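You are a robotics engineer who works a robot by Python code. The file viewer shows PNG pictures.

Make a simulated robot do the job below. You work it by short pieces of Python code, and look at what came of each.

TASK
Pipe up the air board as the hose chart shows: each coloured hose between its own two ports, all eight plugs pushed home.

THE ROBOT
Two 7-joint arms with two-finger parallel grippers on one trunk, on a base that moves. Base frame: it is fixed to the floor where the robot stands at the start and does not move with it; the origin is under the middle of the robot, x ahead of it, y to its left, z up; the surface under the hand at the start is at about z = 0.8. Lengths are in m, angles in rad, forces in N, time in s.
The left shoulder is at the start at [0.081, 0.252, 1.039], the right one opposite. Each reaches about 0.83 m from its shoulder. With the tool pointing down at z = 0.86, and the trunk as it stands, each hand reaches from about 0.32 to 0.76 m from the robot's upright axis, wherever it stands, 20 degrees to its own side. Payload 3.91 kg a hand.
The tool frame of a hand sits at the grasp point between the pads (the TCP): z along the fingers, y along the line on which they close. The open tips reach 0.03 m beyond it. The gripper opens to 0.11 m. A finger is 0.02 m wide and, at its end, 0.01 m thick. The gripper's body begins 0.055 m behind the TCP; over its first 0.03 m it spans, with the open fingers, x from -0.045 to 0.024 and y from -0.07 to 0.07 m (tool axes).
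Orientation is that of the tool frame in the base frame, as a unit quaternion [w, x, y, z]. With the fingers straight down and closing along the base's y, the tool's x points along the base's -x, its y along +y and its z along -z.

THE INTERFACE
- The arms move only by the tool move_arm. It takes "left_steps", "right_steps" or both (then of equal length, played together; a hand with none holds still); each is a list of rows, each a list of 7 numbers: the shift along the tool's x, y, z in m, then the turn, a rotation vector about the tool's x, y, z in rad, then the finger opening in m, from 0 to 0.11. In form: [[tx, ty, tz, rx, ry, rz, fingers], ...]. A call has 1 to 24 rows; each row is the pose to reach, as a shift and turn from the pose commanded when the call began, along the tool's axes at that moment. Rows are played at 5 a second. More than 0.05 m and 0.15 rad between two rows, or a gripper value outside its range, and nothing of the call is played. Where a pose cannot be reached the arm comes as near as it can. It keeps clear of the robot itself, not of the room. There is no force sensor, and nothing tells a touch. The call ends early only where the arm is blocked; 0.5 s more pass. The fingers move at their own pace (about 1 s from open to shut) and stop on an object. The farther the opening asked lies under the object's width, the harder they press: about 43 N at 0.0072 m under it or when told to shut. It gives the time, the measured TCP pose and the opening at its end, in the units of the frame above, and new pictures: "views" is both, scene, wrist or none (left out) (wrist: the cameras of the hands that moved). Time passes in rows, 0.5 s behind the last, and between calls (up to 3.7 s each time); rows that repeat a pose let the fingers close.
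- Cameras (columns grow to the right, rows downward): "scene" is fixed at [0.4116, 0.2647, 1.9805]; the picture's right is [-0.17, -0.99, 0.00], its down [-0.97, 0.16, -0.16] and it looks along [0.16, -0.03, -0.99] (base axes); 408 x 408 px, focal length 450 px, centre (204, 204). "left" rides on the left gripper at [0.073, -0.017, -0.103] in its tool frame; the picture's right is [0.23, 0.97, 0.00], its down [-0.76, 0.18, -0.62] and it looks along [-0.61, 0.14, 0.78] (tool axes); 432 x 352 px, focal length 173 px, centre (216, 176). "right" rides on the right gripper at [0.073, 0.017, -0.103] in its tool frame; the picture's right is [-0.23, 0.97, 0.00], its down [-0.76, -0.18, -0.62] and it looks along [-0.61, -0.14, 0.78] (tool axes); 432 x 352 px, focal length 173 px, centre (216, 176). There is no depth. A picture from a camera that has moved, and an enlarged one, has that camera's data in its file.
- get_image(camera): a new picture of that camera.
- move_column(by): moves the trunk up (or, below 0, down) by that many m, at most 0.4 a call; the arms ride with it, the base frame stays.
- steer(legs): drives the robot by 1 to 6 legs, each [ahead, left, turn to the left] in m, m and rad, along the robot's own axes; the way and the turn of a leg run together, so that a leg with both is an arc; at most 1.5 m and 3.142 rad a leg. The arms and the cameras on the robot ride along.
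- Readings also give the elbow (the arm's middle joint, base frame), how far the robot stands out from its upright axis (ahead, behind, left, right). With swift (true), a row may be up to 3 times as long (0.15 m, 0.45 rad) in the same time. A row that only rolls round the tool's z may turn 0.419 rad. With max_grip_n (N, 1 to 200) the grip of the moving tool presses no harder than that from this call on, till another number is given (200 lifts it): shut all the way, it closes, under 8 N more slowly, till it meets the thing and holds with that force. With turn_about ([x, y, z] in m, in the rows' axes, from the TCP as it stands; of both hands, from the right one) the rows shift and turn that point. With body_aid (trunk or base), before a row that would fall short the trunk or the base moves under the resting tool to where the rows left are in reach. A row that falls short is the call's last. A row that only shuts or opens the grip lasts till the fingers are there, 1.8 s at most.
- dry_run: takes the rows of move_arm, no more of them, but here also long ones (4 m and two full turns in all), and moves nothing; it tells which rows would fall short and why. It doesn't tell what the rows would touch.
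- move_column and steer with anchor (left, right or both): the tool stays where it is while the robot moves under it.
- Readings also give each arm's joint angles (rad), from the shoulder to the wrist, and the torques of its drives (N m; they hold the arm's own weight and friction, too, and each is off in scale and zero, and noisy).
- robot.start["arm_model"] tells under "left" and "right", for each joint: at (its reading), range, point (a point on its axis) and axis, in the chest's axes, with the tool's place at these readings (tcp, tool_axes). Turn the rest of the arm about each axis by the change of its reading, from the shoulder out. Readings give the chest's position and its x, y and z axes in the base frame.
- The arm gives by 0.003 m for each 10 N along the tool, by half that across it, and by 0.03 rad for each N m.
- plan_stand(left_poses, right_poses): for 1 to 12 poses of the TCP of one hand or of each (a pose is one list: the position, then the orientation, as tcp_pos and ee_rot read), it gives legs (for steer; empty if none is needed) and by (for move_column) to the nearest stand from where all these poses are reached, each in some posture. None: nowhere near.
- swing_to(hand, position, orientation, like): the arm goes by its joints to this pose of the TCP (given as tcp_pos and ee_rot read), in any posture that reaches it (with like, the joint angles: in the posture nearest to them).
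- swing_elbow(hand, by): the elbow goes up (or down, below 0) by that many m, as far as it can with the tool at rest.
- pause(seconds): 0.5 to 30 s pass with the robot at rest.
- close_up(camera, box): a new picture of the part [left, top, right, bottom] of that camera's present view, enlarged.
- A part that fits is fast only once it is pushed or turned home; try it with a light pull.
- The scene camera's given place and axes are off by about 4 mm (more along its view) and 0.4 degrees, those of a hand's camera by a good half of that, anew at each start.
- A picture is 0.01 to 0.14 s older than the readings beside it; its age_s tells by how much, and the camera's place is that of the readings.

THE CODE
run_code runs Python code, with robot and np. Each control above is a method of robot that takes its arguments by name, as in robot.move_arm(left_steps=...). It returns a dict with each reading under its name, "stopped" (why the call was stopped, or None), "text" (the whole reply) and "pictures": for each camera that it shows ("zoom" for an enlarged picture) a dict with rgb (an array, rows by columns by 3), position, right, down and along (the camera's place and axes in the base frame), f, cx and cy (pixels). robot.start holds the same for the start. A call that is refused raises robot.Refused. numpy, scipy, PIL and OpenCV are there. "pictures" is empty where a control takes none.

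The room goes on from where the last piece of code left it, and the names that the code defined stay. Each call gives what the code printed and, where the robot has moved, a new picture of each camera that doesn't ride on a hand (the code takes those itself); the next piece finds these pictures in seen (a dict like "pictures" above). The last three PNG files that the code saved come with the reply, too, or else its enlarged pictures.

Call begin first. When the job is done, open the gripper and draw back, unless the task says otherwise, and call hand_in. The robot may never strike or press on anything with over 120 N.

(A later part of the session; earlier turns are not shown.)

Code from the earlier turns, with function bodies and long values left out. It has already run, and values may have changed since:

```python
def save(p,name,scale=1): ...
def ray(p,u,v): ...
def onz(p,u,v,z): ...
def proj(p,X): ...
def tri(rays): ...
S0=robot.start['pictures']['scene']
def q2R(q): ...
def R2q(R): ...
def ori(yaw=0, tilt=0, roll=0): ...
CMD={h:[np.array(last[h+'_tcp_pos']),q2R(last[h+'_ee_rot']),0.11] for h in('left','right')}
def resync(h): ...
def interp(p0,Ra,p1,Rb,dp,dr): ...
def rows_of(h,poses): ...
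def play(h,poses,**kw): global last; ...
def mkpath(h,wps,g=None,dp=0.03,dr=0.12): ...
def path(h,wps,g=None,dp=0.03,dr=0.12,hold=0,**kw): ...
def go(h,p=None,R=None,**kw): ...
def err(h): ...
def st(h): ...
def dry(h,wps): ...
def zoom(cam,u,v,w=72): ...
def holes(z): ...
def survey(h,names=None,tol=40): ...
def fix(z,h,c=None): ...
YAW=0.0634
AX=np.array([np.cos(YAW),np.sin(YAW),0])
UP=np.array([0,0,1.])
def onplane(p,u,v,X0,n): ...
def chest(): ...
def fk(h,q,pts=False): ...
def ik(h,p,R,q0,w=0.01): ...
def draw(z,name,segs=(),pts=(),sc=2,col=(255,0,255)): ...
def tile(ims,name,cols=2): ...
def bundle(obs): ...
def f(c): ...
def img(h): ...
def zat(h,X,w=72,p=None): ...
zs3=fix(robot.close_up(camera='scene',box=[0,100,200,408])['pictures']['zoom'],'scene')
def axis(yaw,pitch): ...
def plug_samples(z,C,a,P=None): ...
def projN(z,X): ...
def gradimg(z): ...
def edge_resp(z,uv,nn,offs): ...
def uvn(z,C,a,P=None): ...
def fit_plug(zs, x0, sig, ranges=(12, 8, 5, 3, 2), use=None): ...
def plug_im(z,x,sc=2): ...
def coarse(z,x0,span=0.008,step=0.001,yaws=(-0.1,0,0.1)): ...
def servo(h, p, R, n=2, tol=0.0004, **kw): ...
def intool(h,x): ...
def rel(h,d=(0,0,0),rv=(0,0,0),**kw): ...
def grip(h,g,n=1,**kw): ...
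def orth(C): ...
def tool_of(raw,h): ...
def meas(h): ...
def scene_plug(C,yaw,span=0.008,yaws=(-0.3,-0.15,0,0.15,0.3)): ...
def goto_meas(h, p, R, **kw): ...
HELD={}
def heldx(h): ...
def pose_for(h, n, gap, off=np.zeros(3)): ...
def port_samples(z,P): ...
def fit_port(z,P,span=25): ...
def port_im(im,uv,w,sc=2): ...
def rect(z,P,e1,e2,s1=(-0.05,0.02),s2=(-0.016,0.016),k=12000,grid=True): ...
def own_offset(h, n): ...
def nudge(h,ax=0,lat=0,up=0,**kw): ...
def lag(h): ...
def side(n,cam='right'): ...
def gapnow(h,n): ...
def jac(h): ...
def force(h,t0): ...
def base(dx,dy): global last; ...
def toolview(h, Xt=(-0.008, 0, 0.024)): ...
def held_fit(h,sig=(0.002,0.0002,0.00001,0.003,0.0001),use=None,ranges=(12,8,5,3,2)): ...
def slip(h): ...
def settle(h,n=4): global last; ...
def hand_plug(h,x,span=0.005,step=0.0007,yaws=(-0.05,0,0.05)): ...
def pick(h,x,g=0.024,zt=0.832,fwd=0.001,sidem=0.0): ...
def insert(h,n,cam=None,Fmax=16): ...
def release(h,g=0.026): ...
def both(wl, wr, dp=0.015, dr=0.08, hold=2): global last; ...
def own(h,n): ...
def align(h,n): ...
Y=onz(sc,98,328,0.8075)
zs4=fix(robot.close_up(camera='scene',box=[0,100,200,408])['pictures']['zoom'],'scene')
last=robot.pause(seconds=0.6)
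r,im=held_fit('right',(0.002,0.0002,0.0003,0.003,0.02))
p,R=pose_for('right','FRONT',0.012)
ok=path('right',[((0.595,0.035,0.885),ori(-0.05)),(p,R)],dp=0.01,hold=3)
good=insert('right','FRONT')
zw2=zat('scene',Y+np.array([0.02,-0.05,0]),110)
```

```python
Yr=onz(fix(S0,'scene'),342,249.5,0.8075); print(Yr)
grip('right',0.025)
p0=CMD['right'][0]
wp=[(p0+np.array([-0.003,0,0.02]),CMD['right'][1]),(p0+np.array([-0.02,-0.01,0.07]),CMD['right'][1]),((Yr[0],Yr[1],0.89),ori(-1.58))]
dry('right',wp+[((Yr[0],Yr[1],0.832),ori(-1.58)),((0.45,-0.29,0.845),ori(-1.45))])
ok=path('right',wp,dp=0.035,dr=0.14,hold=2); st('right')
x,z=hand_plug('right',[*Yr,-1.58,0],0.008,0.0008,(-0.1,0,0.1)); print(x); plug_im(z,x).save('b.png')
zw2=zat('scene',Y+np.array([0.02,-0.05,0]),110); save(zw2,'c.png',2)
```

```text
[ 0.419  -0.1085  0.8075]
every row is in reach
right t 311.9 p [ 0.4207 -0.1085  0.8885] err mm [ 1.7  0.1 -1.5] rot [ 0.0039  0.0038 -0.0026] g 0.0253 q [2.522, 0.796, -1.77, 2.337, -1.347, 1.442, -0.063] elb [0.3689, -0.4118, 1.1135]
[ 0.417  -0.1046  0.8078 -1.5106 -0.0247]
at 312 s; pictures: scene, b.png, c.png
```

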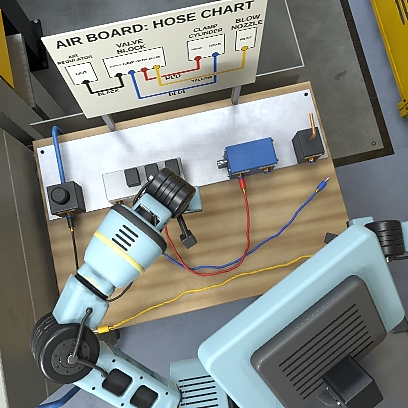

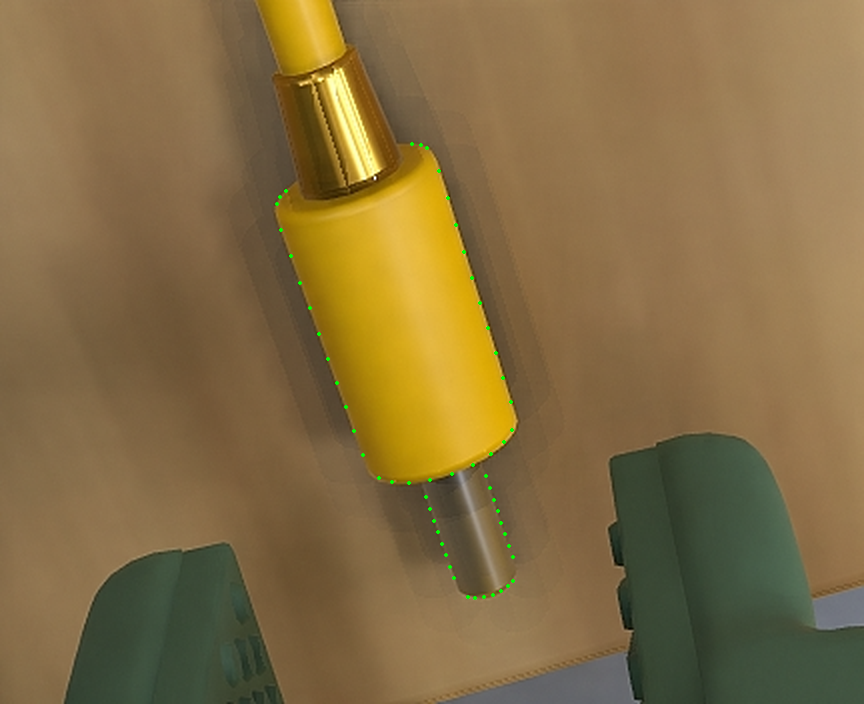

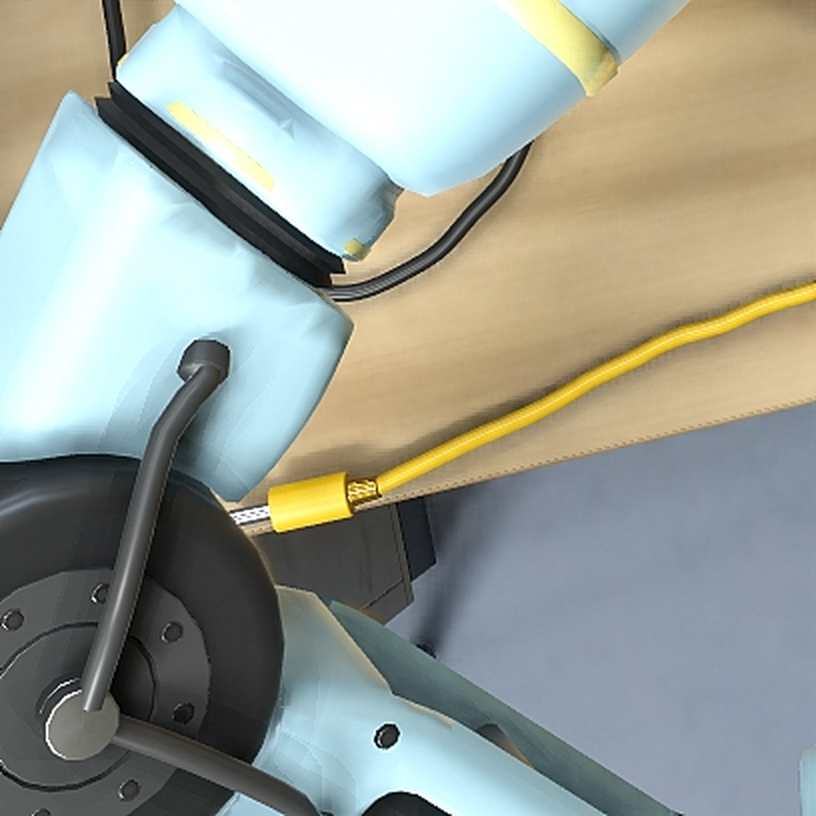

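```python
x=pick('right',x,g=0.025)
if x is not None:
    path('right',[(CMD['right'][0]+np.array([0.003,-0.012,0.006]),None),((0.455,-0.275,0.845),ori(-1.42))],dp=0.008,hold=2); st('right')
    print(held_fit('right',(0.002,0.0002,0.001,0.003,0.03))[0])
zw=zat('scene',(0.45,0.3,0.81),200); save(zw,'c.png',2)
```

```text
mid [ 0.4171 -0.1035  0.8078 -1.5093 -0.0302] (array([-0.0012,  0.002 ,  0.0405]), array([-0.9995, -0.0026,  0.0318]))
low [ 0.4176 -0.1042  0.8075 -1.5093 -0.0164] [-0.0019 -0.0011  0.0231] [-0.9999 -0.0018  0.017 ] [ 0.4185 -0.1022  0.8306]
width 0.0134
held (array([-0.0018, -0.0001,  0.023 ]), array([-0.9999,  0.0054,  0.0127]))
right t 323.1 p [ 0.4554 -0.2745  0.8452] err mm [0.4 0.5 0.2] rot [-0.0018  0.0015  0.0031] g 0.0134 q [2.409, 1.274, -1.861, 2.229, -1.543, 1.491, -0.784] elb [0.2506, -0.5049, 1.0604]
(array([-0.0017, -0.0001,  0.0228]), array([-0.9999,  0.0036,  0.0134]))
at 323 s; pictures: scene, a.png, c.png
```

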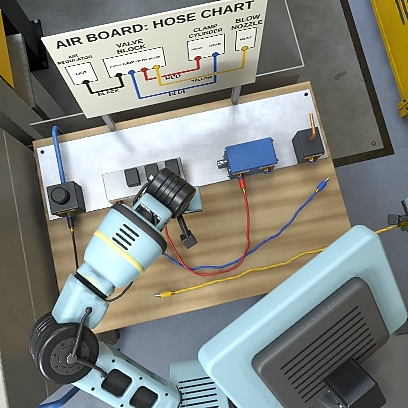

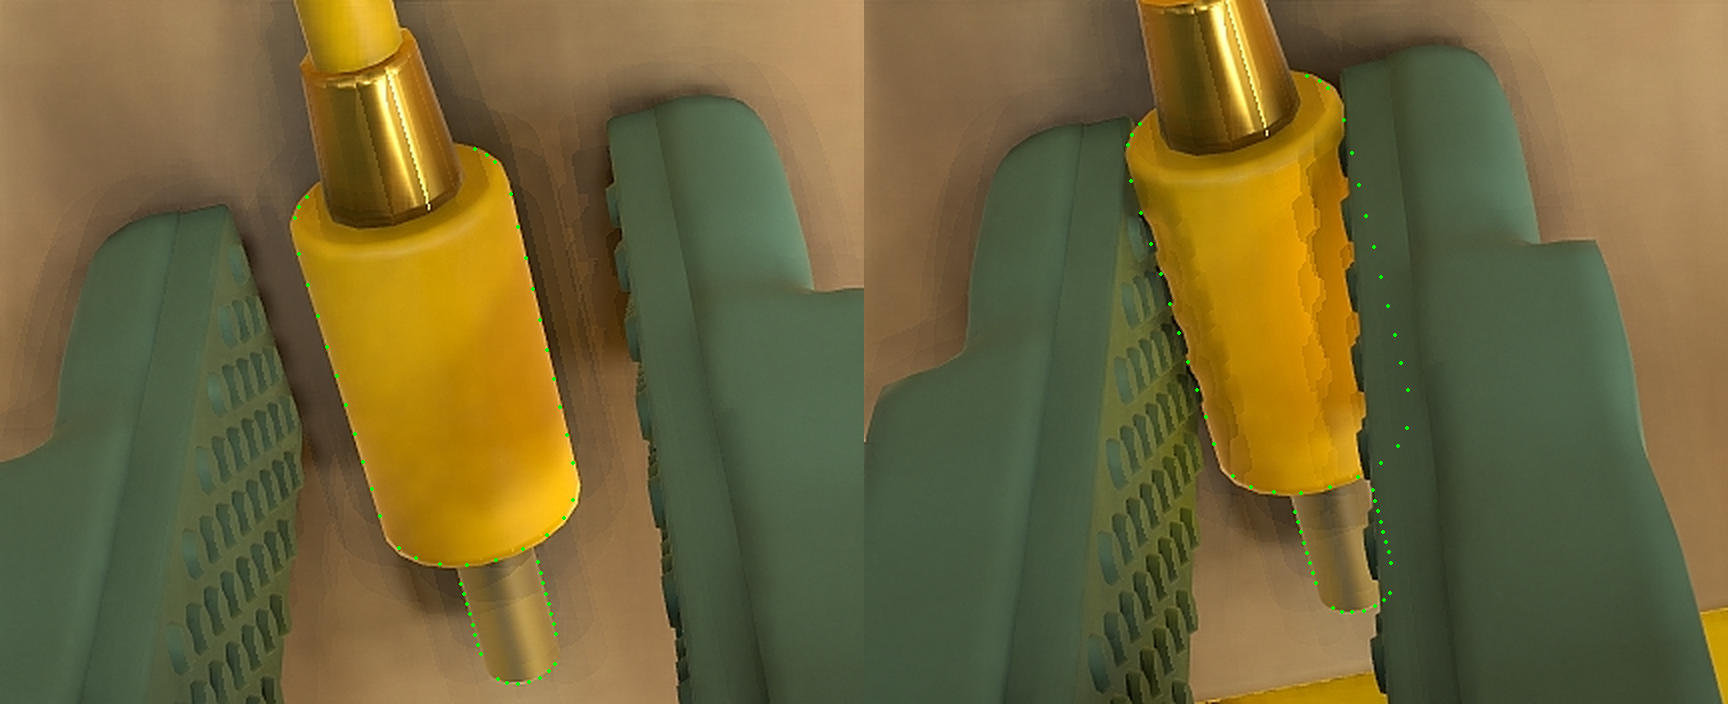

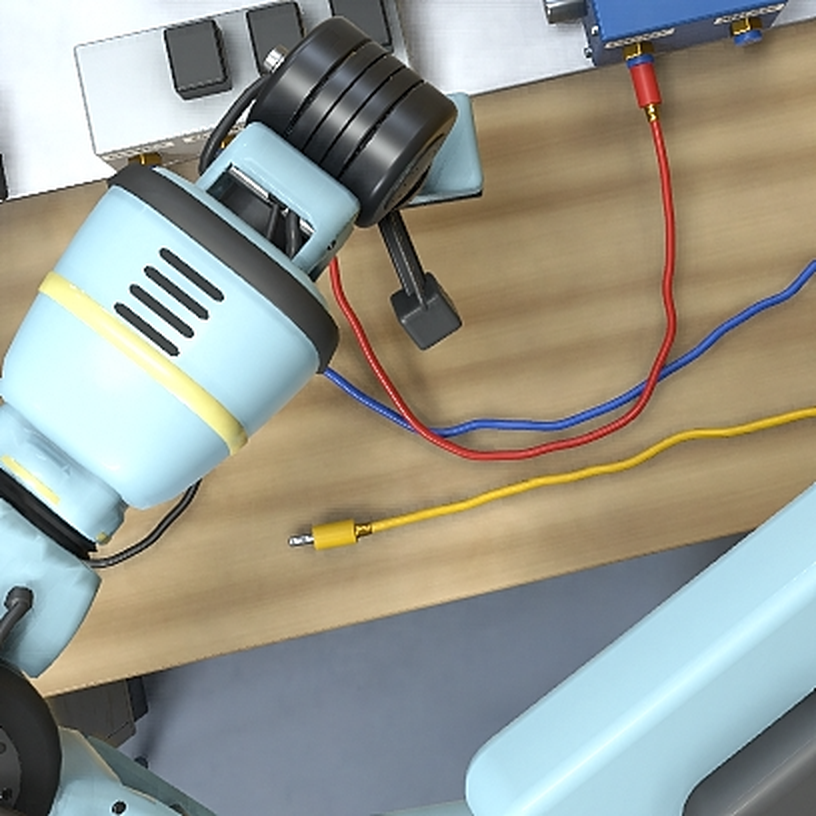

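```python
x,zS=scene_plug(onz(zw,335/2,534/2,0.8075),1.55,0.006); print(x); xs_=x.copy()
go('left',(0.55,0.33,1.0),ori(0.3),hold=1); print(last['stands out'],last['left_elbow'])
last=robot.steer(legs=[[-0.05,-0.11,0.0]],anchor='right'); print(last['stopped'],last['robot x, y, heading'],last['stands out'],last['left_elbow'])
last=robot.pause(seconds=0.6); resync('left'); resync('right'); st('left'); st('right')
def leftroom(): 
    v=last['stands out'][2]+last['robot x, y, heading'][1]; print('left extent',round(v,3),last['left_elbow']); return v
ok=go('left',(0.44,0.31,0.96),ori(1.0),g=0.025,hold=0); leftroom()
if ok:
    ok=go('left',(x[0],x[1],0.9),ori(x[3]),hold=3); leftroom(); st('left')
    x,z=hand_plug('left',x); print(x); plug_im(z,x).save('b.png')
```

```text
[0.38   0.3571 0.8075 1.5833 0.    ]
[0.55, 0.316, 0.55, 0.633] [0.3113, 0.5307, 1.2183]
None [0.0005, -0.0512, -0.007] [0.55, 0.316, 0.549, 0.561] [0.261, 0.4158, 1.2189]
left t 327.9 p [0.5001 0.2196 0.9986] err mm [0. 0. 0.] rot [0. 0. 0.] g 0.0044 q [-0.117, 2.363, 0.859, 1.805, 2.128, -1.422, 1.07] elb [0.261, 0.4158, 1.2189]
right t 327.9 p [ 0.4558 -0.2754  0.8454] err mm [0. 0. 0.] rot [0. 0. 0.] g 0.0134 q [2.351, 0.883, -1.812, 2.073, -1.506, 1.435, -0.557] elb [0.3118, -0.5442, 1.0764]
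left extent 0.564 [0.1862, 0.4803, 1.1838]
left extent 0.602 [0.119, 0.5308, 1.0782]
left t 331.3 p [0.3793 0.357  0.8985] err mm [-0.6 -0.  -1.5] rot [-0.0051 -0.003  -0.0045] g 0.0245 q [0.333, 1.672, 0.368, 2.215, 1.717, -1.597, 2.26] elb [0.119, 0.5308, 1.0782]
[ 0.378   0.3561  0.8078  1.577  -0.0284]
at 331 s; pictures: scene, b.png
```

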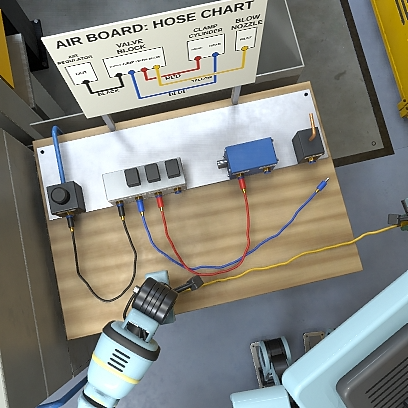

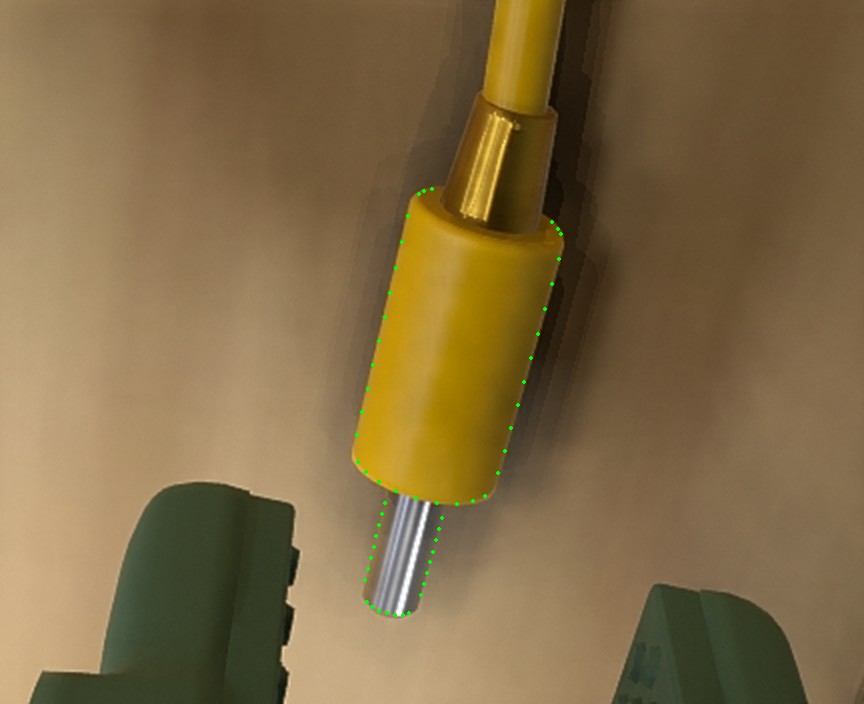

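```python
x=pick('left',x,g=0.024); leftroom()
if x is not None:
    import shutil; shutil.copy('a.png','b.png')
    p,R=pose_for('left','BLOW',0.015)
    wl=[((0.382,0.338,0.88),ori(1.58)),((0.39,0.33,0.96),ori(1.58)),((0.51,0.30,0.95),ori(1.0)),((0.56,0.283,0.89),R),(p,R)]
    wr=[((0.455,-0.272,0.885),ori(-1.42)),((0.46,-0.265,0.96),ori(-1.42)),((0.50,-0.23,0.94),ori(-1.3)),((0.51,-0.18,0.87),ori(-1.2)),((0.51,-0.17,0.865),ori(-1.2))]
    dry('left',wl); dry('right',wr)
    ok=both(wl,wr); st('left'); st('right'); leftroom()
    r,im=held_fit('left',(0.002,0.0002,0.0003,0.003,0.02)); print(r); HELD['left']=r
    save(zat('scene',(0.52,0.2,0.81),300),'c.png',2)
    if ok: m=align('left','BLOW')
```

```text
mid [ 0.3788  0.3574  0.8075  1.5785 -0.0096] (array([-0.0025,  0.0002,  0.0416]), array([-0.9999, -0.0016,  0.0145]))
low [ 0.3786  0.357   0.8075  1.5794 -0.0141] [-0.0004 -0.0012  0.0243] [-0.9999 -0.0018  0.0167] [0.3774 0.3565 0.8318]
width 0.0134
held (array([ 0.0004, -0.0002,  0.0239]), array([-0.9999, -0.0062,  0.0098]))
left extent 0.603 [0.1268, 0.5278, 1.0661]
every row is in reach
every row is in reach
left t 344.0 p [0.582  0.2863 0.8756] err mm [0.8 1.7 1.8] rot [ 0.0012 -0.0011 -0.0004] g 0.0134 q [-0.456, 2.372, 0.812, 1.522, 1.976, -1.236, 0.607] elb [0.3131, 0.4129, 1.1508]
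right t 344.0 p [ 0.5105 -0.1703  0.8645] err mm [ 0.5 -0.3 -0.5] rot [0.0039 0.0018 0.0003] g 0.0134 q [2.325, 0.529, -1.745, 1.773, -1.442, 1.452, -0.721] elb [0.3805, -0.4454, 1.0859]
left extent 0.497 [0.3131, 0.4129, 1.1508]
(array([ 0.0004, -0.0002,  0.0237]), array([-1.    , -0.0049, -0.0054]))
BLOW pose [-14.    1.7   2.4] pic [-14.    1.7   0.5] use [-14.    1.7   1.5] pts 15 yaw,pitch err [-0.004  0.016]
BLOW pose [-6.9 -2.3  0.6] pic [-6.9 -0.5 -1.7] use [-6.9 -0.5 -0.6] pts 26 yaw,pitch err [-0.005  0.015]
BLOW pose [-4.3 -0.5 -0.2] pic [-4.3  0.4 -0.2] use [-4.3  0.4 -0.2] pts 20 yaw,pitch err [-0.006  0.017]
at 348 s; pictures: scene, b.png, c.png, a.png
```

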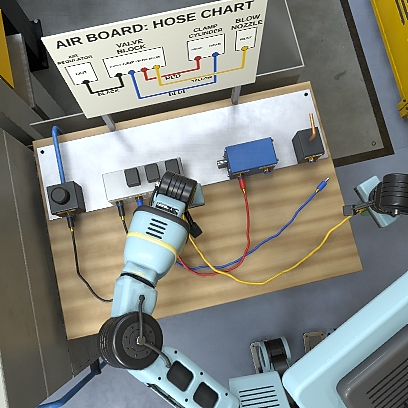

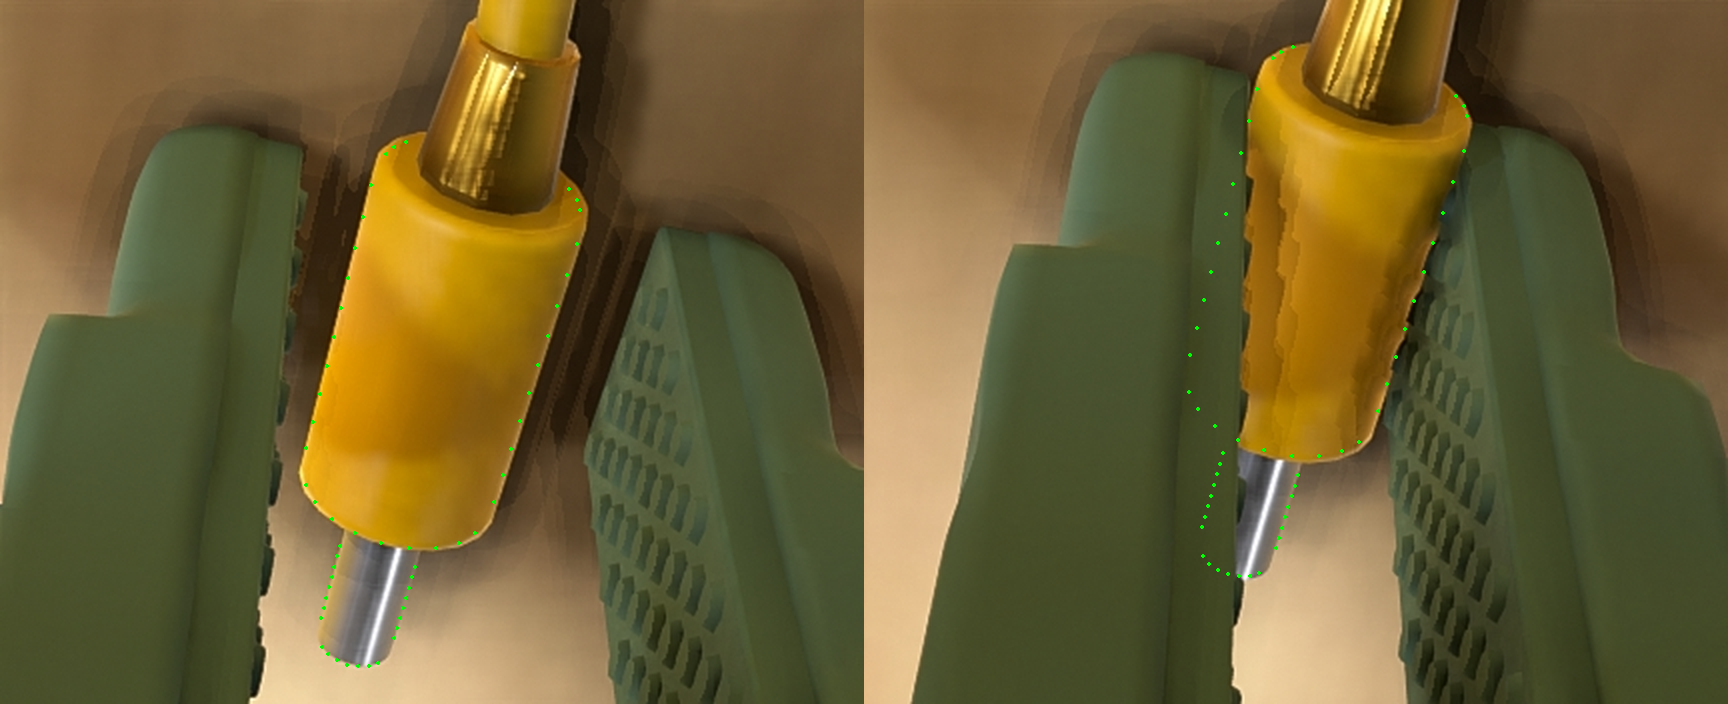

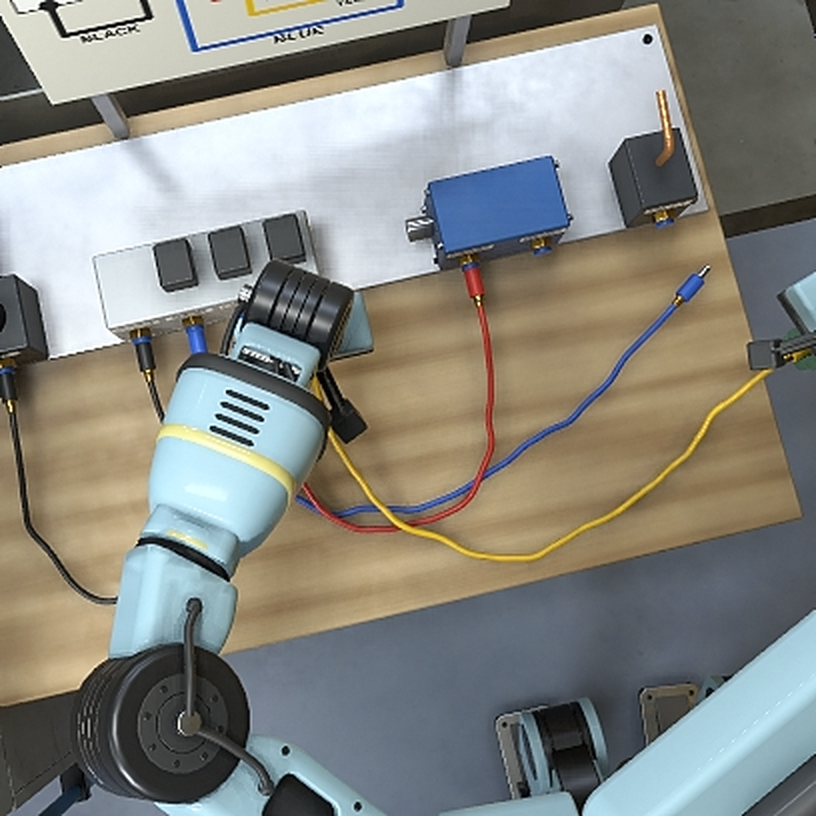

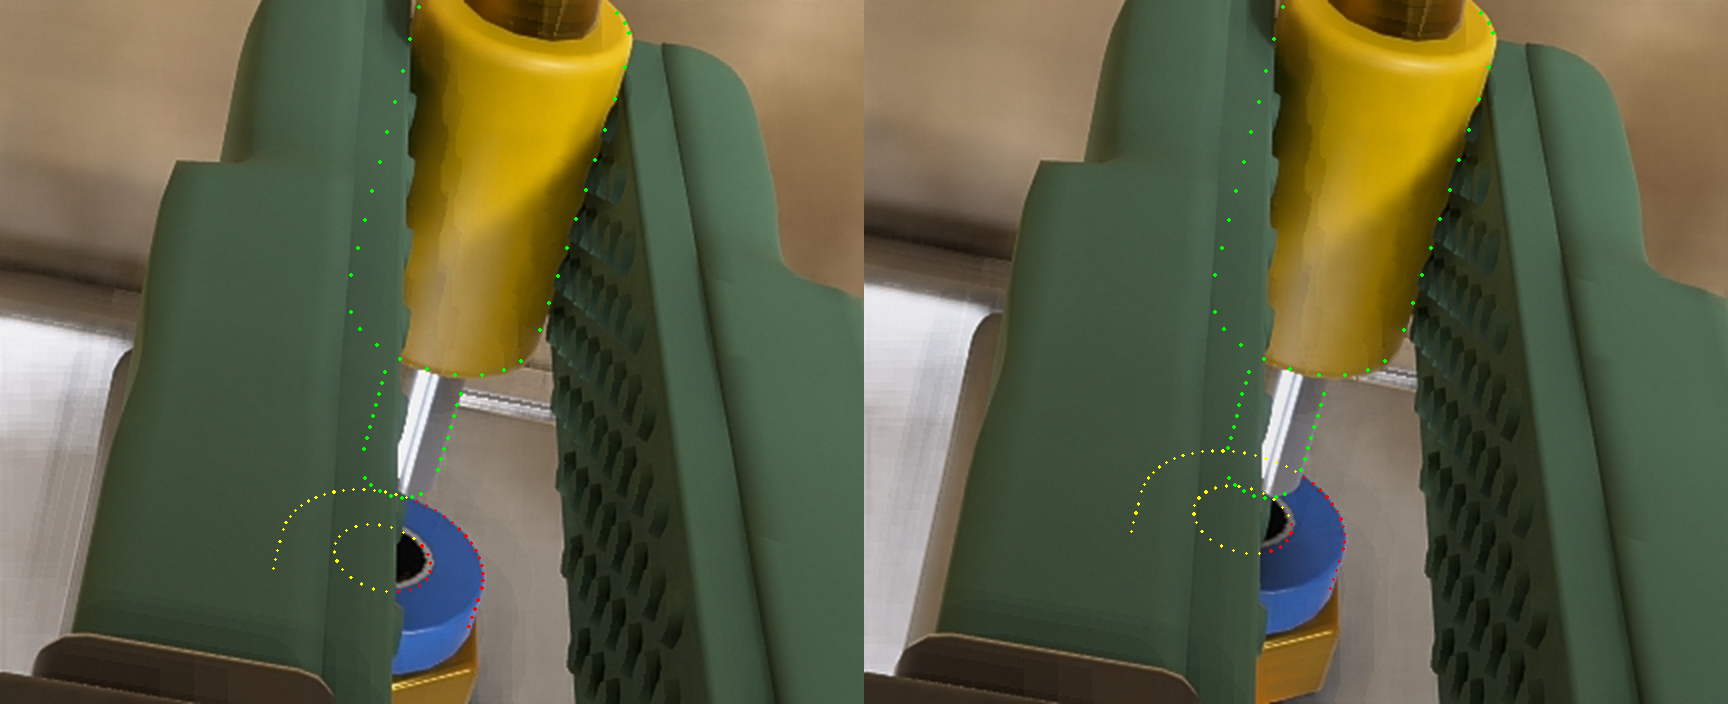

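```python
nudge('left',0.0005,-0.0002,0.0001,hold=1)
good=insert('left','BLOW'); print(good)
```

```text
0 lag [0.8 0.4 0.8] depth [ 3.7 -1.4  0.4] F [-0.8  1.2  1.6] slip [-0.   0.1 -0. ]
1 lag [-1.   0.9 -0.8] depth [ 5.8 -0.8 -1.3] F [ 3.2 -0.3  2.2] slip [-0.   0.1 -0. ]
2 lag [-1.2  1.   0.8] depth [ 9.6 -0.6  0.3] F [4.1 0.5 2.1] slip [-0.1  0.1 -0. ]
3 lag [-1.6 -0.2  0.1] depth [12.1 -1.9 -0.5] F [ 7.1 -0.2  0.9] slip [-0.1  0.1 -0. ]
4 lag [-4.1  2.2  0. ] depth [12.5  0.5 -0.7] F [13.4 -0.   1.6] slip [-0.1  0.  -0. ]
5 lag [-4.6  0.5 -0.3] depth [15.  -1.3 -1. ] F [10.1  2.2  2.3] slip [-0.1  0.1 -0. ]
6 lag [-6.7 -0.3  0.7] depth [15.7 -2.  -0.2] F [16.7  2.5  2.3] slip [-0.1  0.1 -0. ]
pull: lag [ 2.2 -0.5  0.9] depth [15.5 -2.1  0.6] F [-5.8  1.1  3.4] slip [-0.1  0.1 -0. ]
rest: lag [-0.1  1.2  0.3] depth [16.5 -0.5 -0.1] F [2.2 0.7 2.7]
True
at 357 s; pictures: scene, a.png
```

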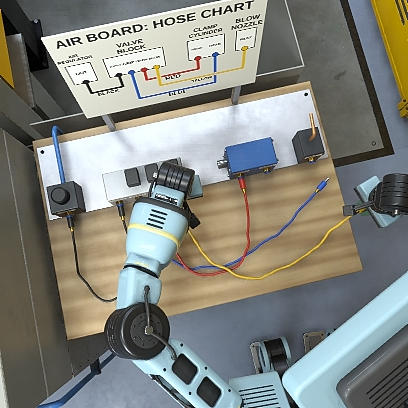

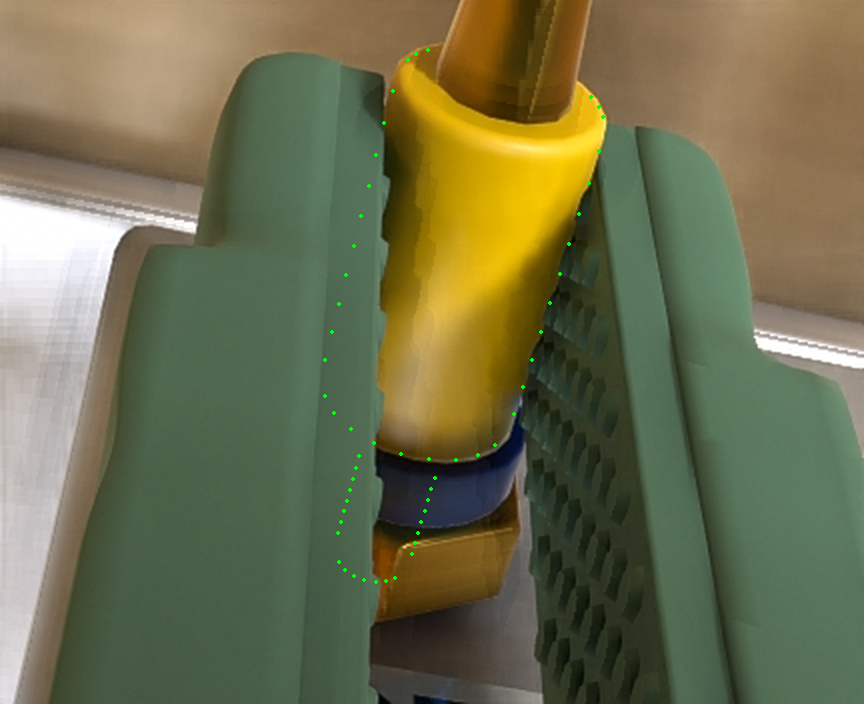

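```python
release('left',0.024)
go('left',(0.52,0.22,1.01),ori(0.1),hold=1); leftroom()
last=robot.steer(legs=[[0.045,0.06,0.0]],anchor='right'); print(last['stopped'],last['robot x, y, heading']); leftroom()
last=robot.pause(seconds=0.6); resync('left'); resync('right')
dry('right',[((0.60,0.05,0.875),ori(YAW)),((0.64,0.053,0.875),ori(YAW))])
go('right',(0.515,-0.092,0.85),ori(-0.7),dp=0.01,dr=0.06,hold=1)
goto_meas('right',(0.515,-0.092,0.8315),ori(-0.7),dp=0.005,hold=2); st('right')
grip('right',0.027); go('right',CMD['right'][0]+UP*0.07,dp=0.02)
sc=img('scene')
go('right',(0.575,-0.10,0.90),ori(-0.95),hold=2)
save(img('right'),'a.png',2)
x,z=hand_plug('right',[0.578,-0.10,0.8075,-0.95,0],0.012,0.001,(-0.2,-0.1,0,0.1,0.2)); print(x); plug_im(z,x).save('b.png')
save(zat('scene',(0.52,0.1,0.81),220),'c.png',2)
```

```text
left extent 0.491 [0.272, 0.4093, 1.2163]
None [0.0477, 0.0047, 0.001]
left extent 0.547 [0.3169, 0.4668, 1.2197]
every row is in reach
right t 367.4 p [ 0.5146 -0.0912  0.8306] err mm [-0.4  0.8 -0.6] rot [0.0037 0.0037 0.0003] g 0.0134 q [2.26, 0.518, -1.761, 1.909, -1.525, 1.407, -1.072] elb [0.4246, -0.3864, 1.0665]
[ 0.5898 -0.0889  0.8078 -0.898   0.0238]
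at 371 s; pictures: scene, a.png, b.png, c.png
```

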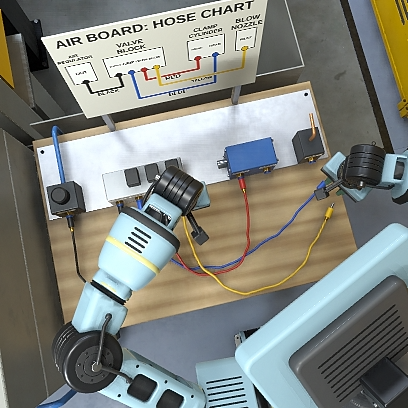

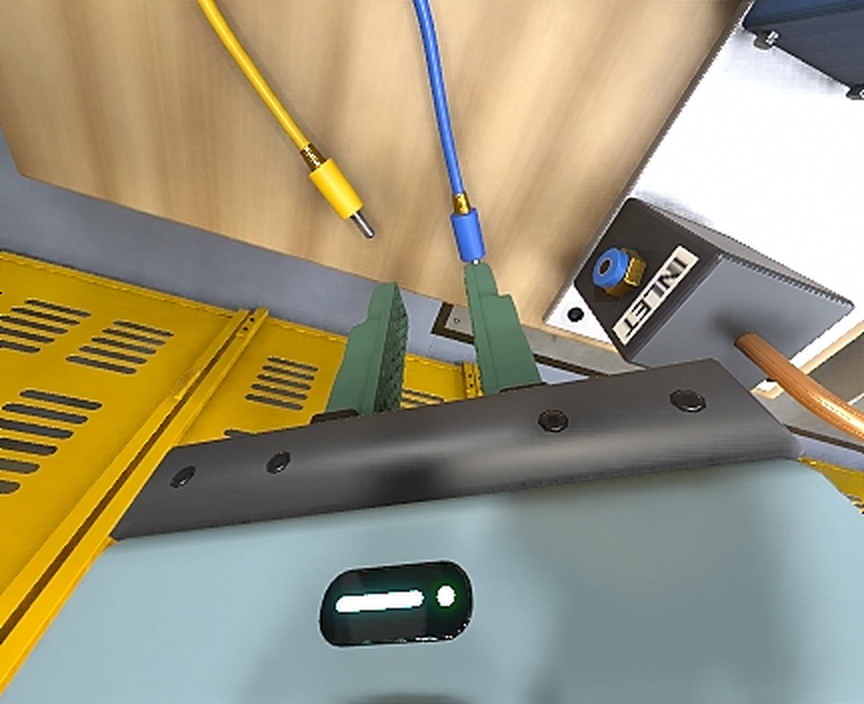

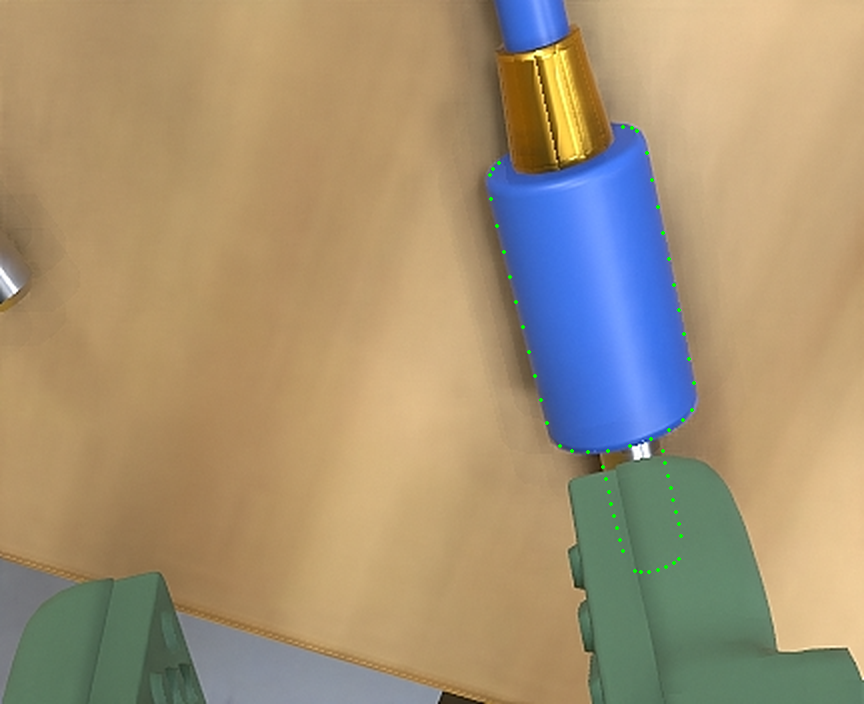

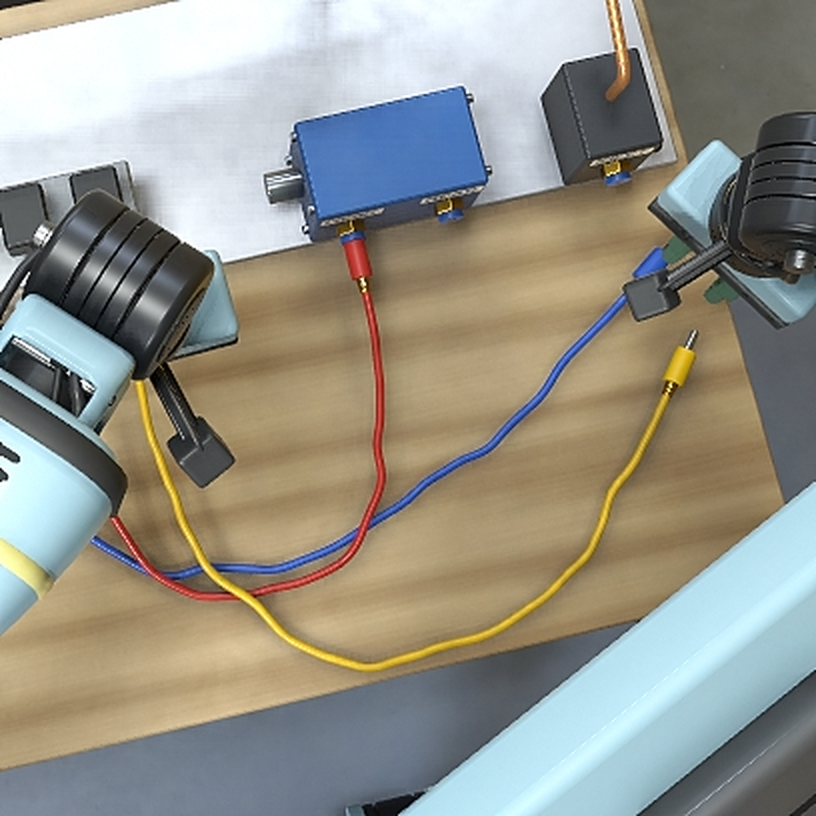

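```python
go('right',(x[0],x[1],0.885),ori(x[3]),g=0.025,hold=2)
x,z=hand_plug('right',x); print(x)
x=pick('right',x,g=0.025)
if x is not None:
    shutil.copy('a.png','b.png')
    p,R=pose_for('right','REAR',0.015)
    ok=path('right',[(CMD['right'][0]+np.array([-0.003,0.005,0.042]),None),((0.59,-0.01,0.876),ori(-0.3)),(p,R)],dp=0.012,dr=0.08,hold=3); st('right')
    r,im=held_fit('right',(0.002,0.0002,0.0003,0.003,0.02)); print(r); HELD['right']=r
    save(zat('scene',(0.52,0.1,0.81),220),'c.png',2)
    if ok: m=align('right','REAR')
```

```text
[ 0.5901 -0.0904  0.8075 -0.9016 -0.0121]
mid [ 0.5899 -0.0895  0.8075 -0.9032 -0.0129] (array([-0.    , -0.0008,  0.0401]), array([-1.    , -0.0011,  0.0099]))
low [ 0.5893 -0.0881  0.8075 -0.9031 -0.0182] [ 0.0007 -0.001   0.0227] [-0.9998 -0.0001  0.0203] [ 0.5906 -0.088   0.8302]
width 0.0132
held (array([ 0.0009, -0.0001,  0.0229]), array([-0.9996,  0.0009,  0.0289]))
right t 380.6 p [0.596  0.0525 0.872 ] err mm [-0.7  1.6 -0.1] rot [-0.0005 -0.002  -0.0064] g 0.0132 q [2.246, 0.028, -1.663, 1.253, -1.48, 1.504, -1.983] elb [0.4576, -0.2265, 1.0741]
(array([ 0.0008, -0.0001,  0.0228]), array([-0.9992, -0.0014,  0.0411]))
REAR pose [-15.5   1.3  -0.3] pic [-15.5   1.6   2.7] use [-15.5   1.6   1.2] pts 17 yaw,pitch err [-0.009 -0.01 ]
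REAR pose [-5.9  0.2 -1.7] pic [-5.9 -0.1 -1.3] use [-5.9 -0.1 -1.5] pts 13 yaw,pitch err [-0.001 -0.011]
REAR pose [-3.2 -0.5 -1.5] pic [-3.2 -0.4 -0.1] use [-3.2 -0.4 -0.8] pts 8 yaw,pitch err [-0.001 -0.012]
at 384 s; pictures: scene, b.png, c.png, a.png
```

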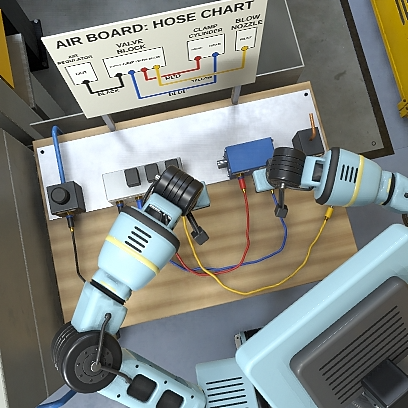

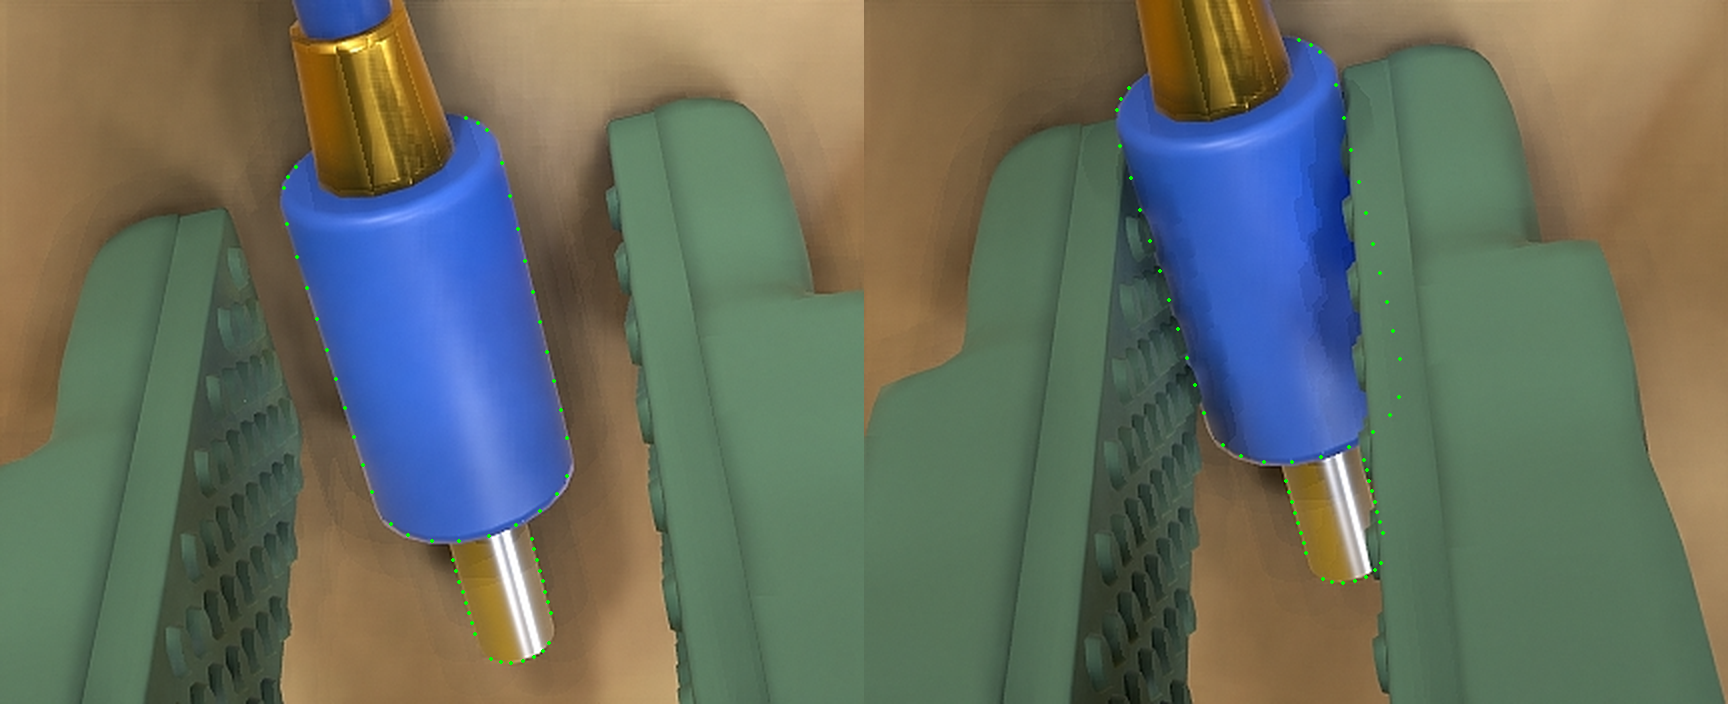

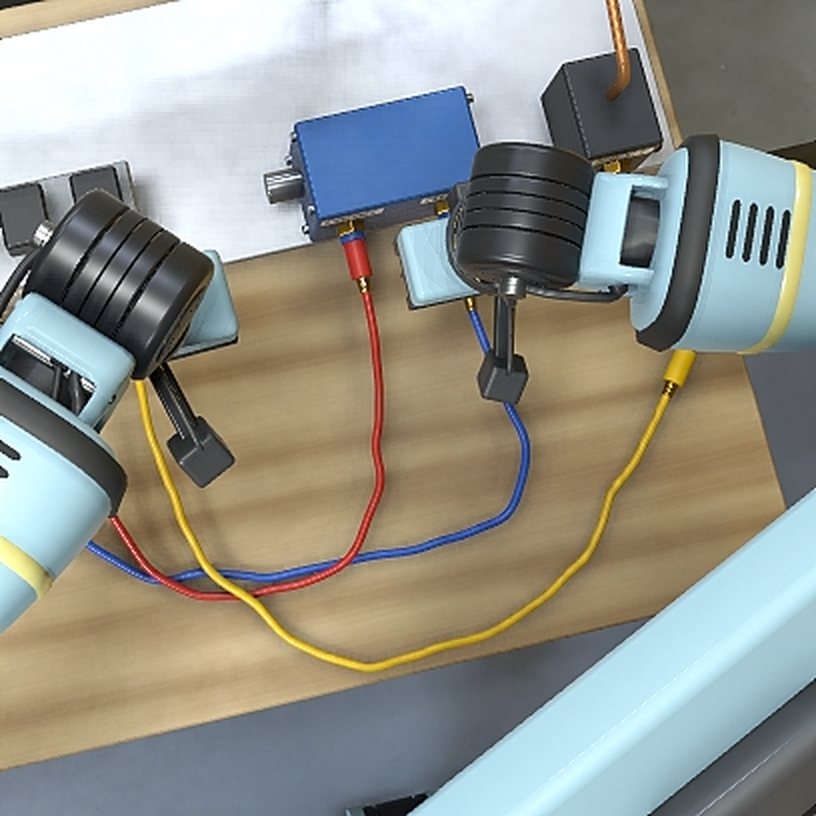

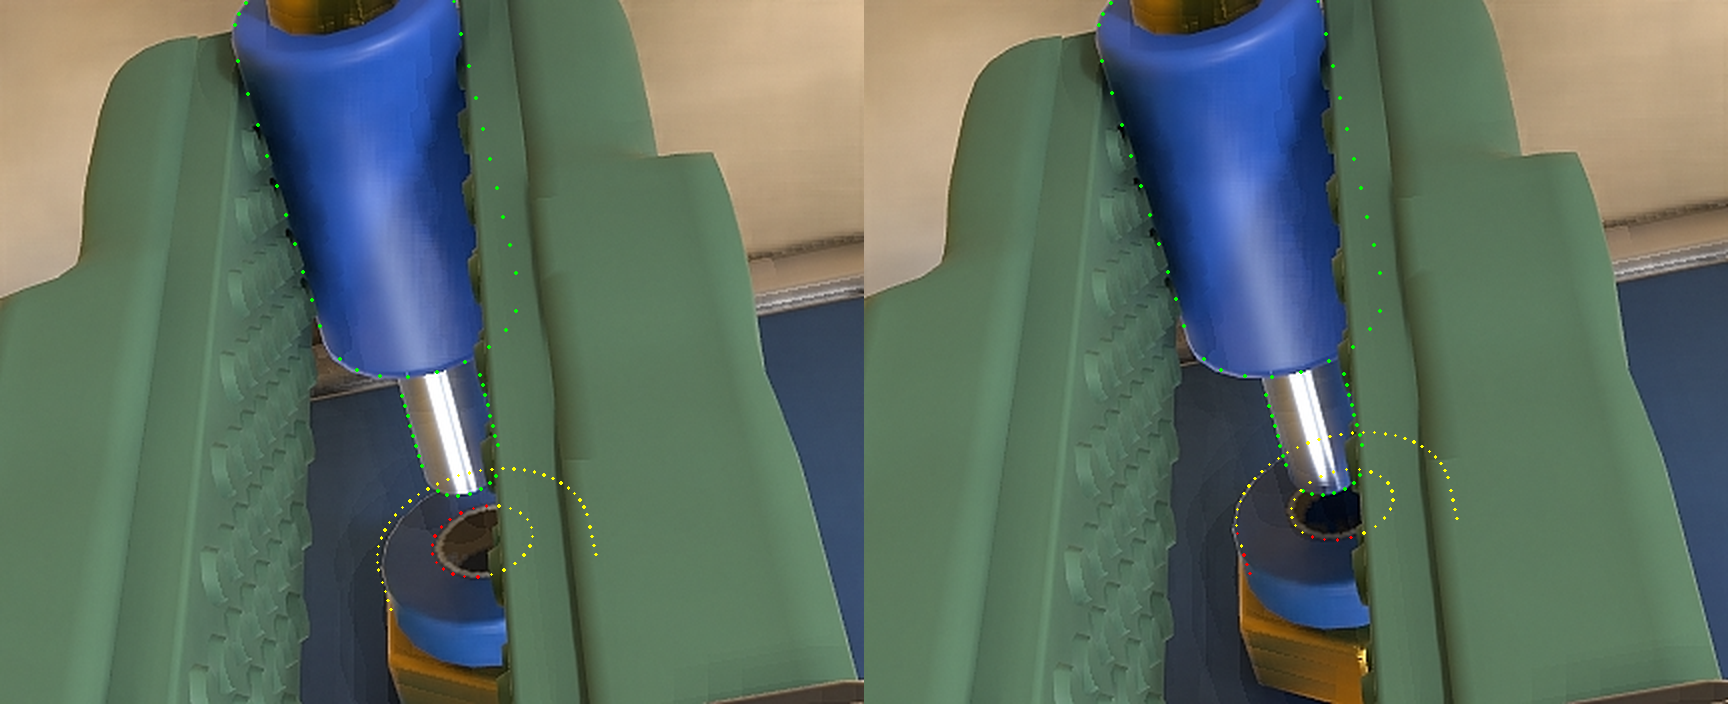

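```python
nudge('right',0,0.0005,0.0004,hold=1)
good=insert('right','REAR'); print(good)
```

```text
0 lag [-1.5  0.3  0.3] depth [ 1.6 -0.6  0.3] F [ 0.8 -2.3 -2.2] slip [-0.1 -0.  -0. ]
1 lag [-0.5  0.6  0. ] depth [ 6.6 -0.2  0.1] F [ 3.1 -1.7 -2.9] slip [-0.1 -0.  -0. ]
2 lag [-2.8  1.2  1.4] depth [8.2 0.3 1.4] F [ 6.4 -0.5 -3.5] slip [-0.1 -0.1 -0. ]
3 lag [-4.2  1.2  1.5] depth [9.7 0.3 1.3] F [10.9 -0.2 -3.3] slip [-0.1 -0.1 -0. ]
4 lag [-2.8  0.5  1.2] depth [14.  -0.5  1. ] F [10.6  0.6 -3.3] slip [-0.2 -0.1 -0. ]
5 lag [-4.7  0.9  1.2] depth [15.1 -0.1  0.9] F [14.2  1.1 -2.9] slip [-0.1 -0.1 -0. ]
6 lag [-8.3  0.9  1.2] depth [14.2 -0.1  0.7] F [23.3  3.2 -3.2] slip [-0.1 -0.1 -0. ]
pull: lag [1.9 1.2 0.5] depth [13.8  0.3  0.7] F [-5.2 -2.9 -0.9] slip [-0.1 -0.  -0. ]
rest: lag [-0.4 -0.4  0.6] depth [14.8 -1.4  0.6] F [ 2.5 -0.7 -1.3]
True
at 394 s; pictures: scene, a.png
```

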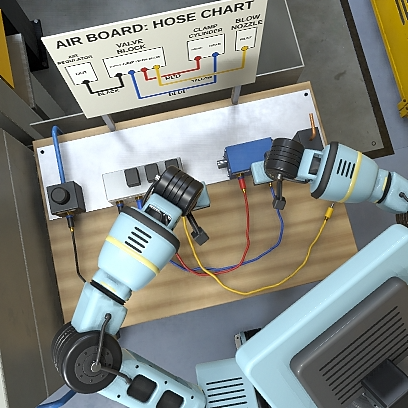

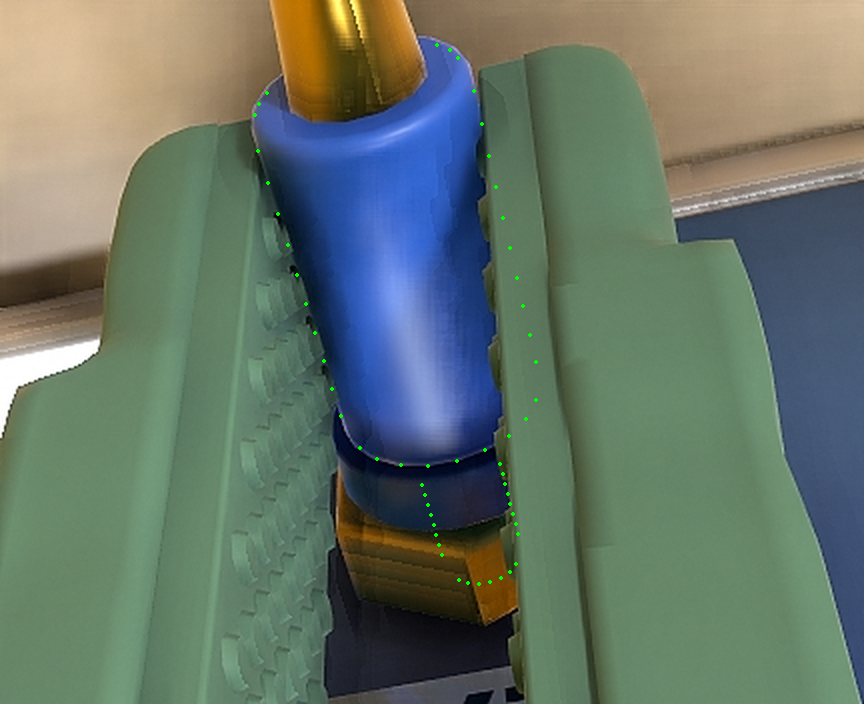

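```python
release('right',0.025)
ok=go('right',(0.56,-0.03,0.93),ori(-1.0,0.3),hold=2)
zp=zat('right',(0.70,-0.064,0.90),130); zq=zat('scene',(0.70,-0.064,0.90),68)
tile([draw(zp,None),draw(zq,None)],'a.png'); save(img('right'),'b.png',2)
```

```text
at 399 s; pictures: scene, a.png, b.png
```

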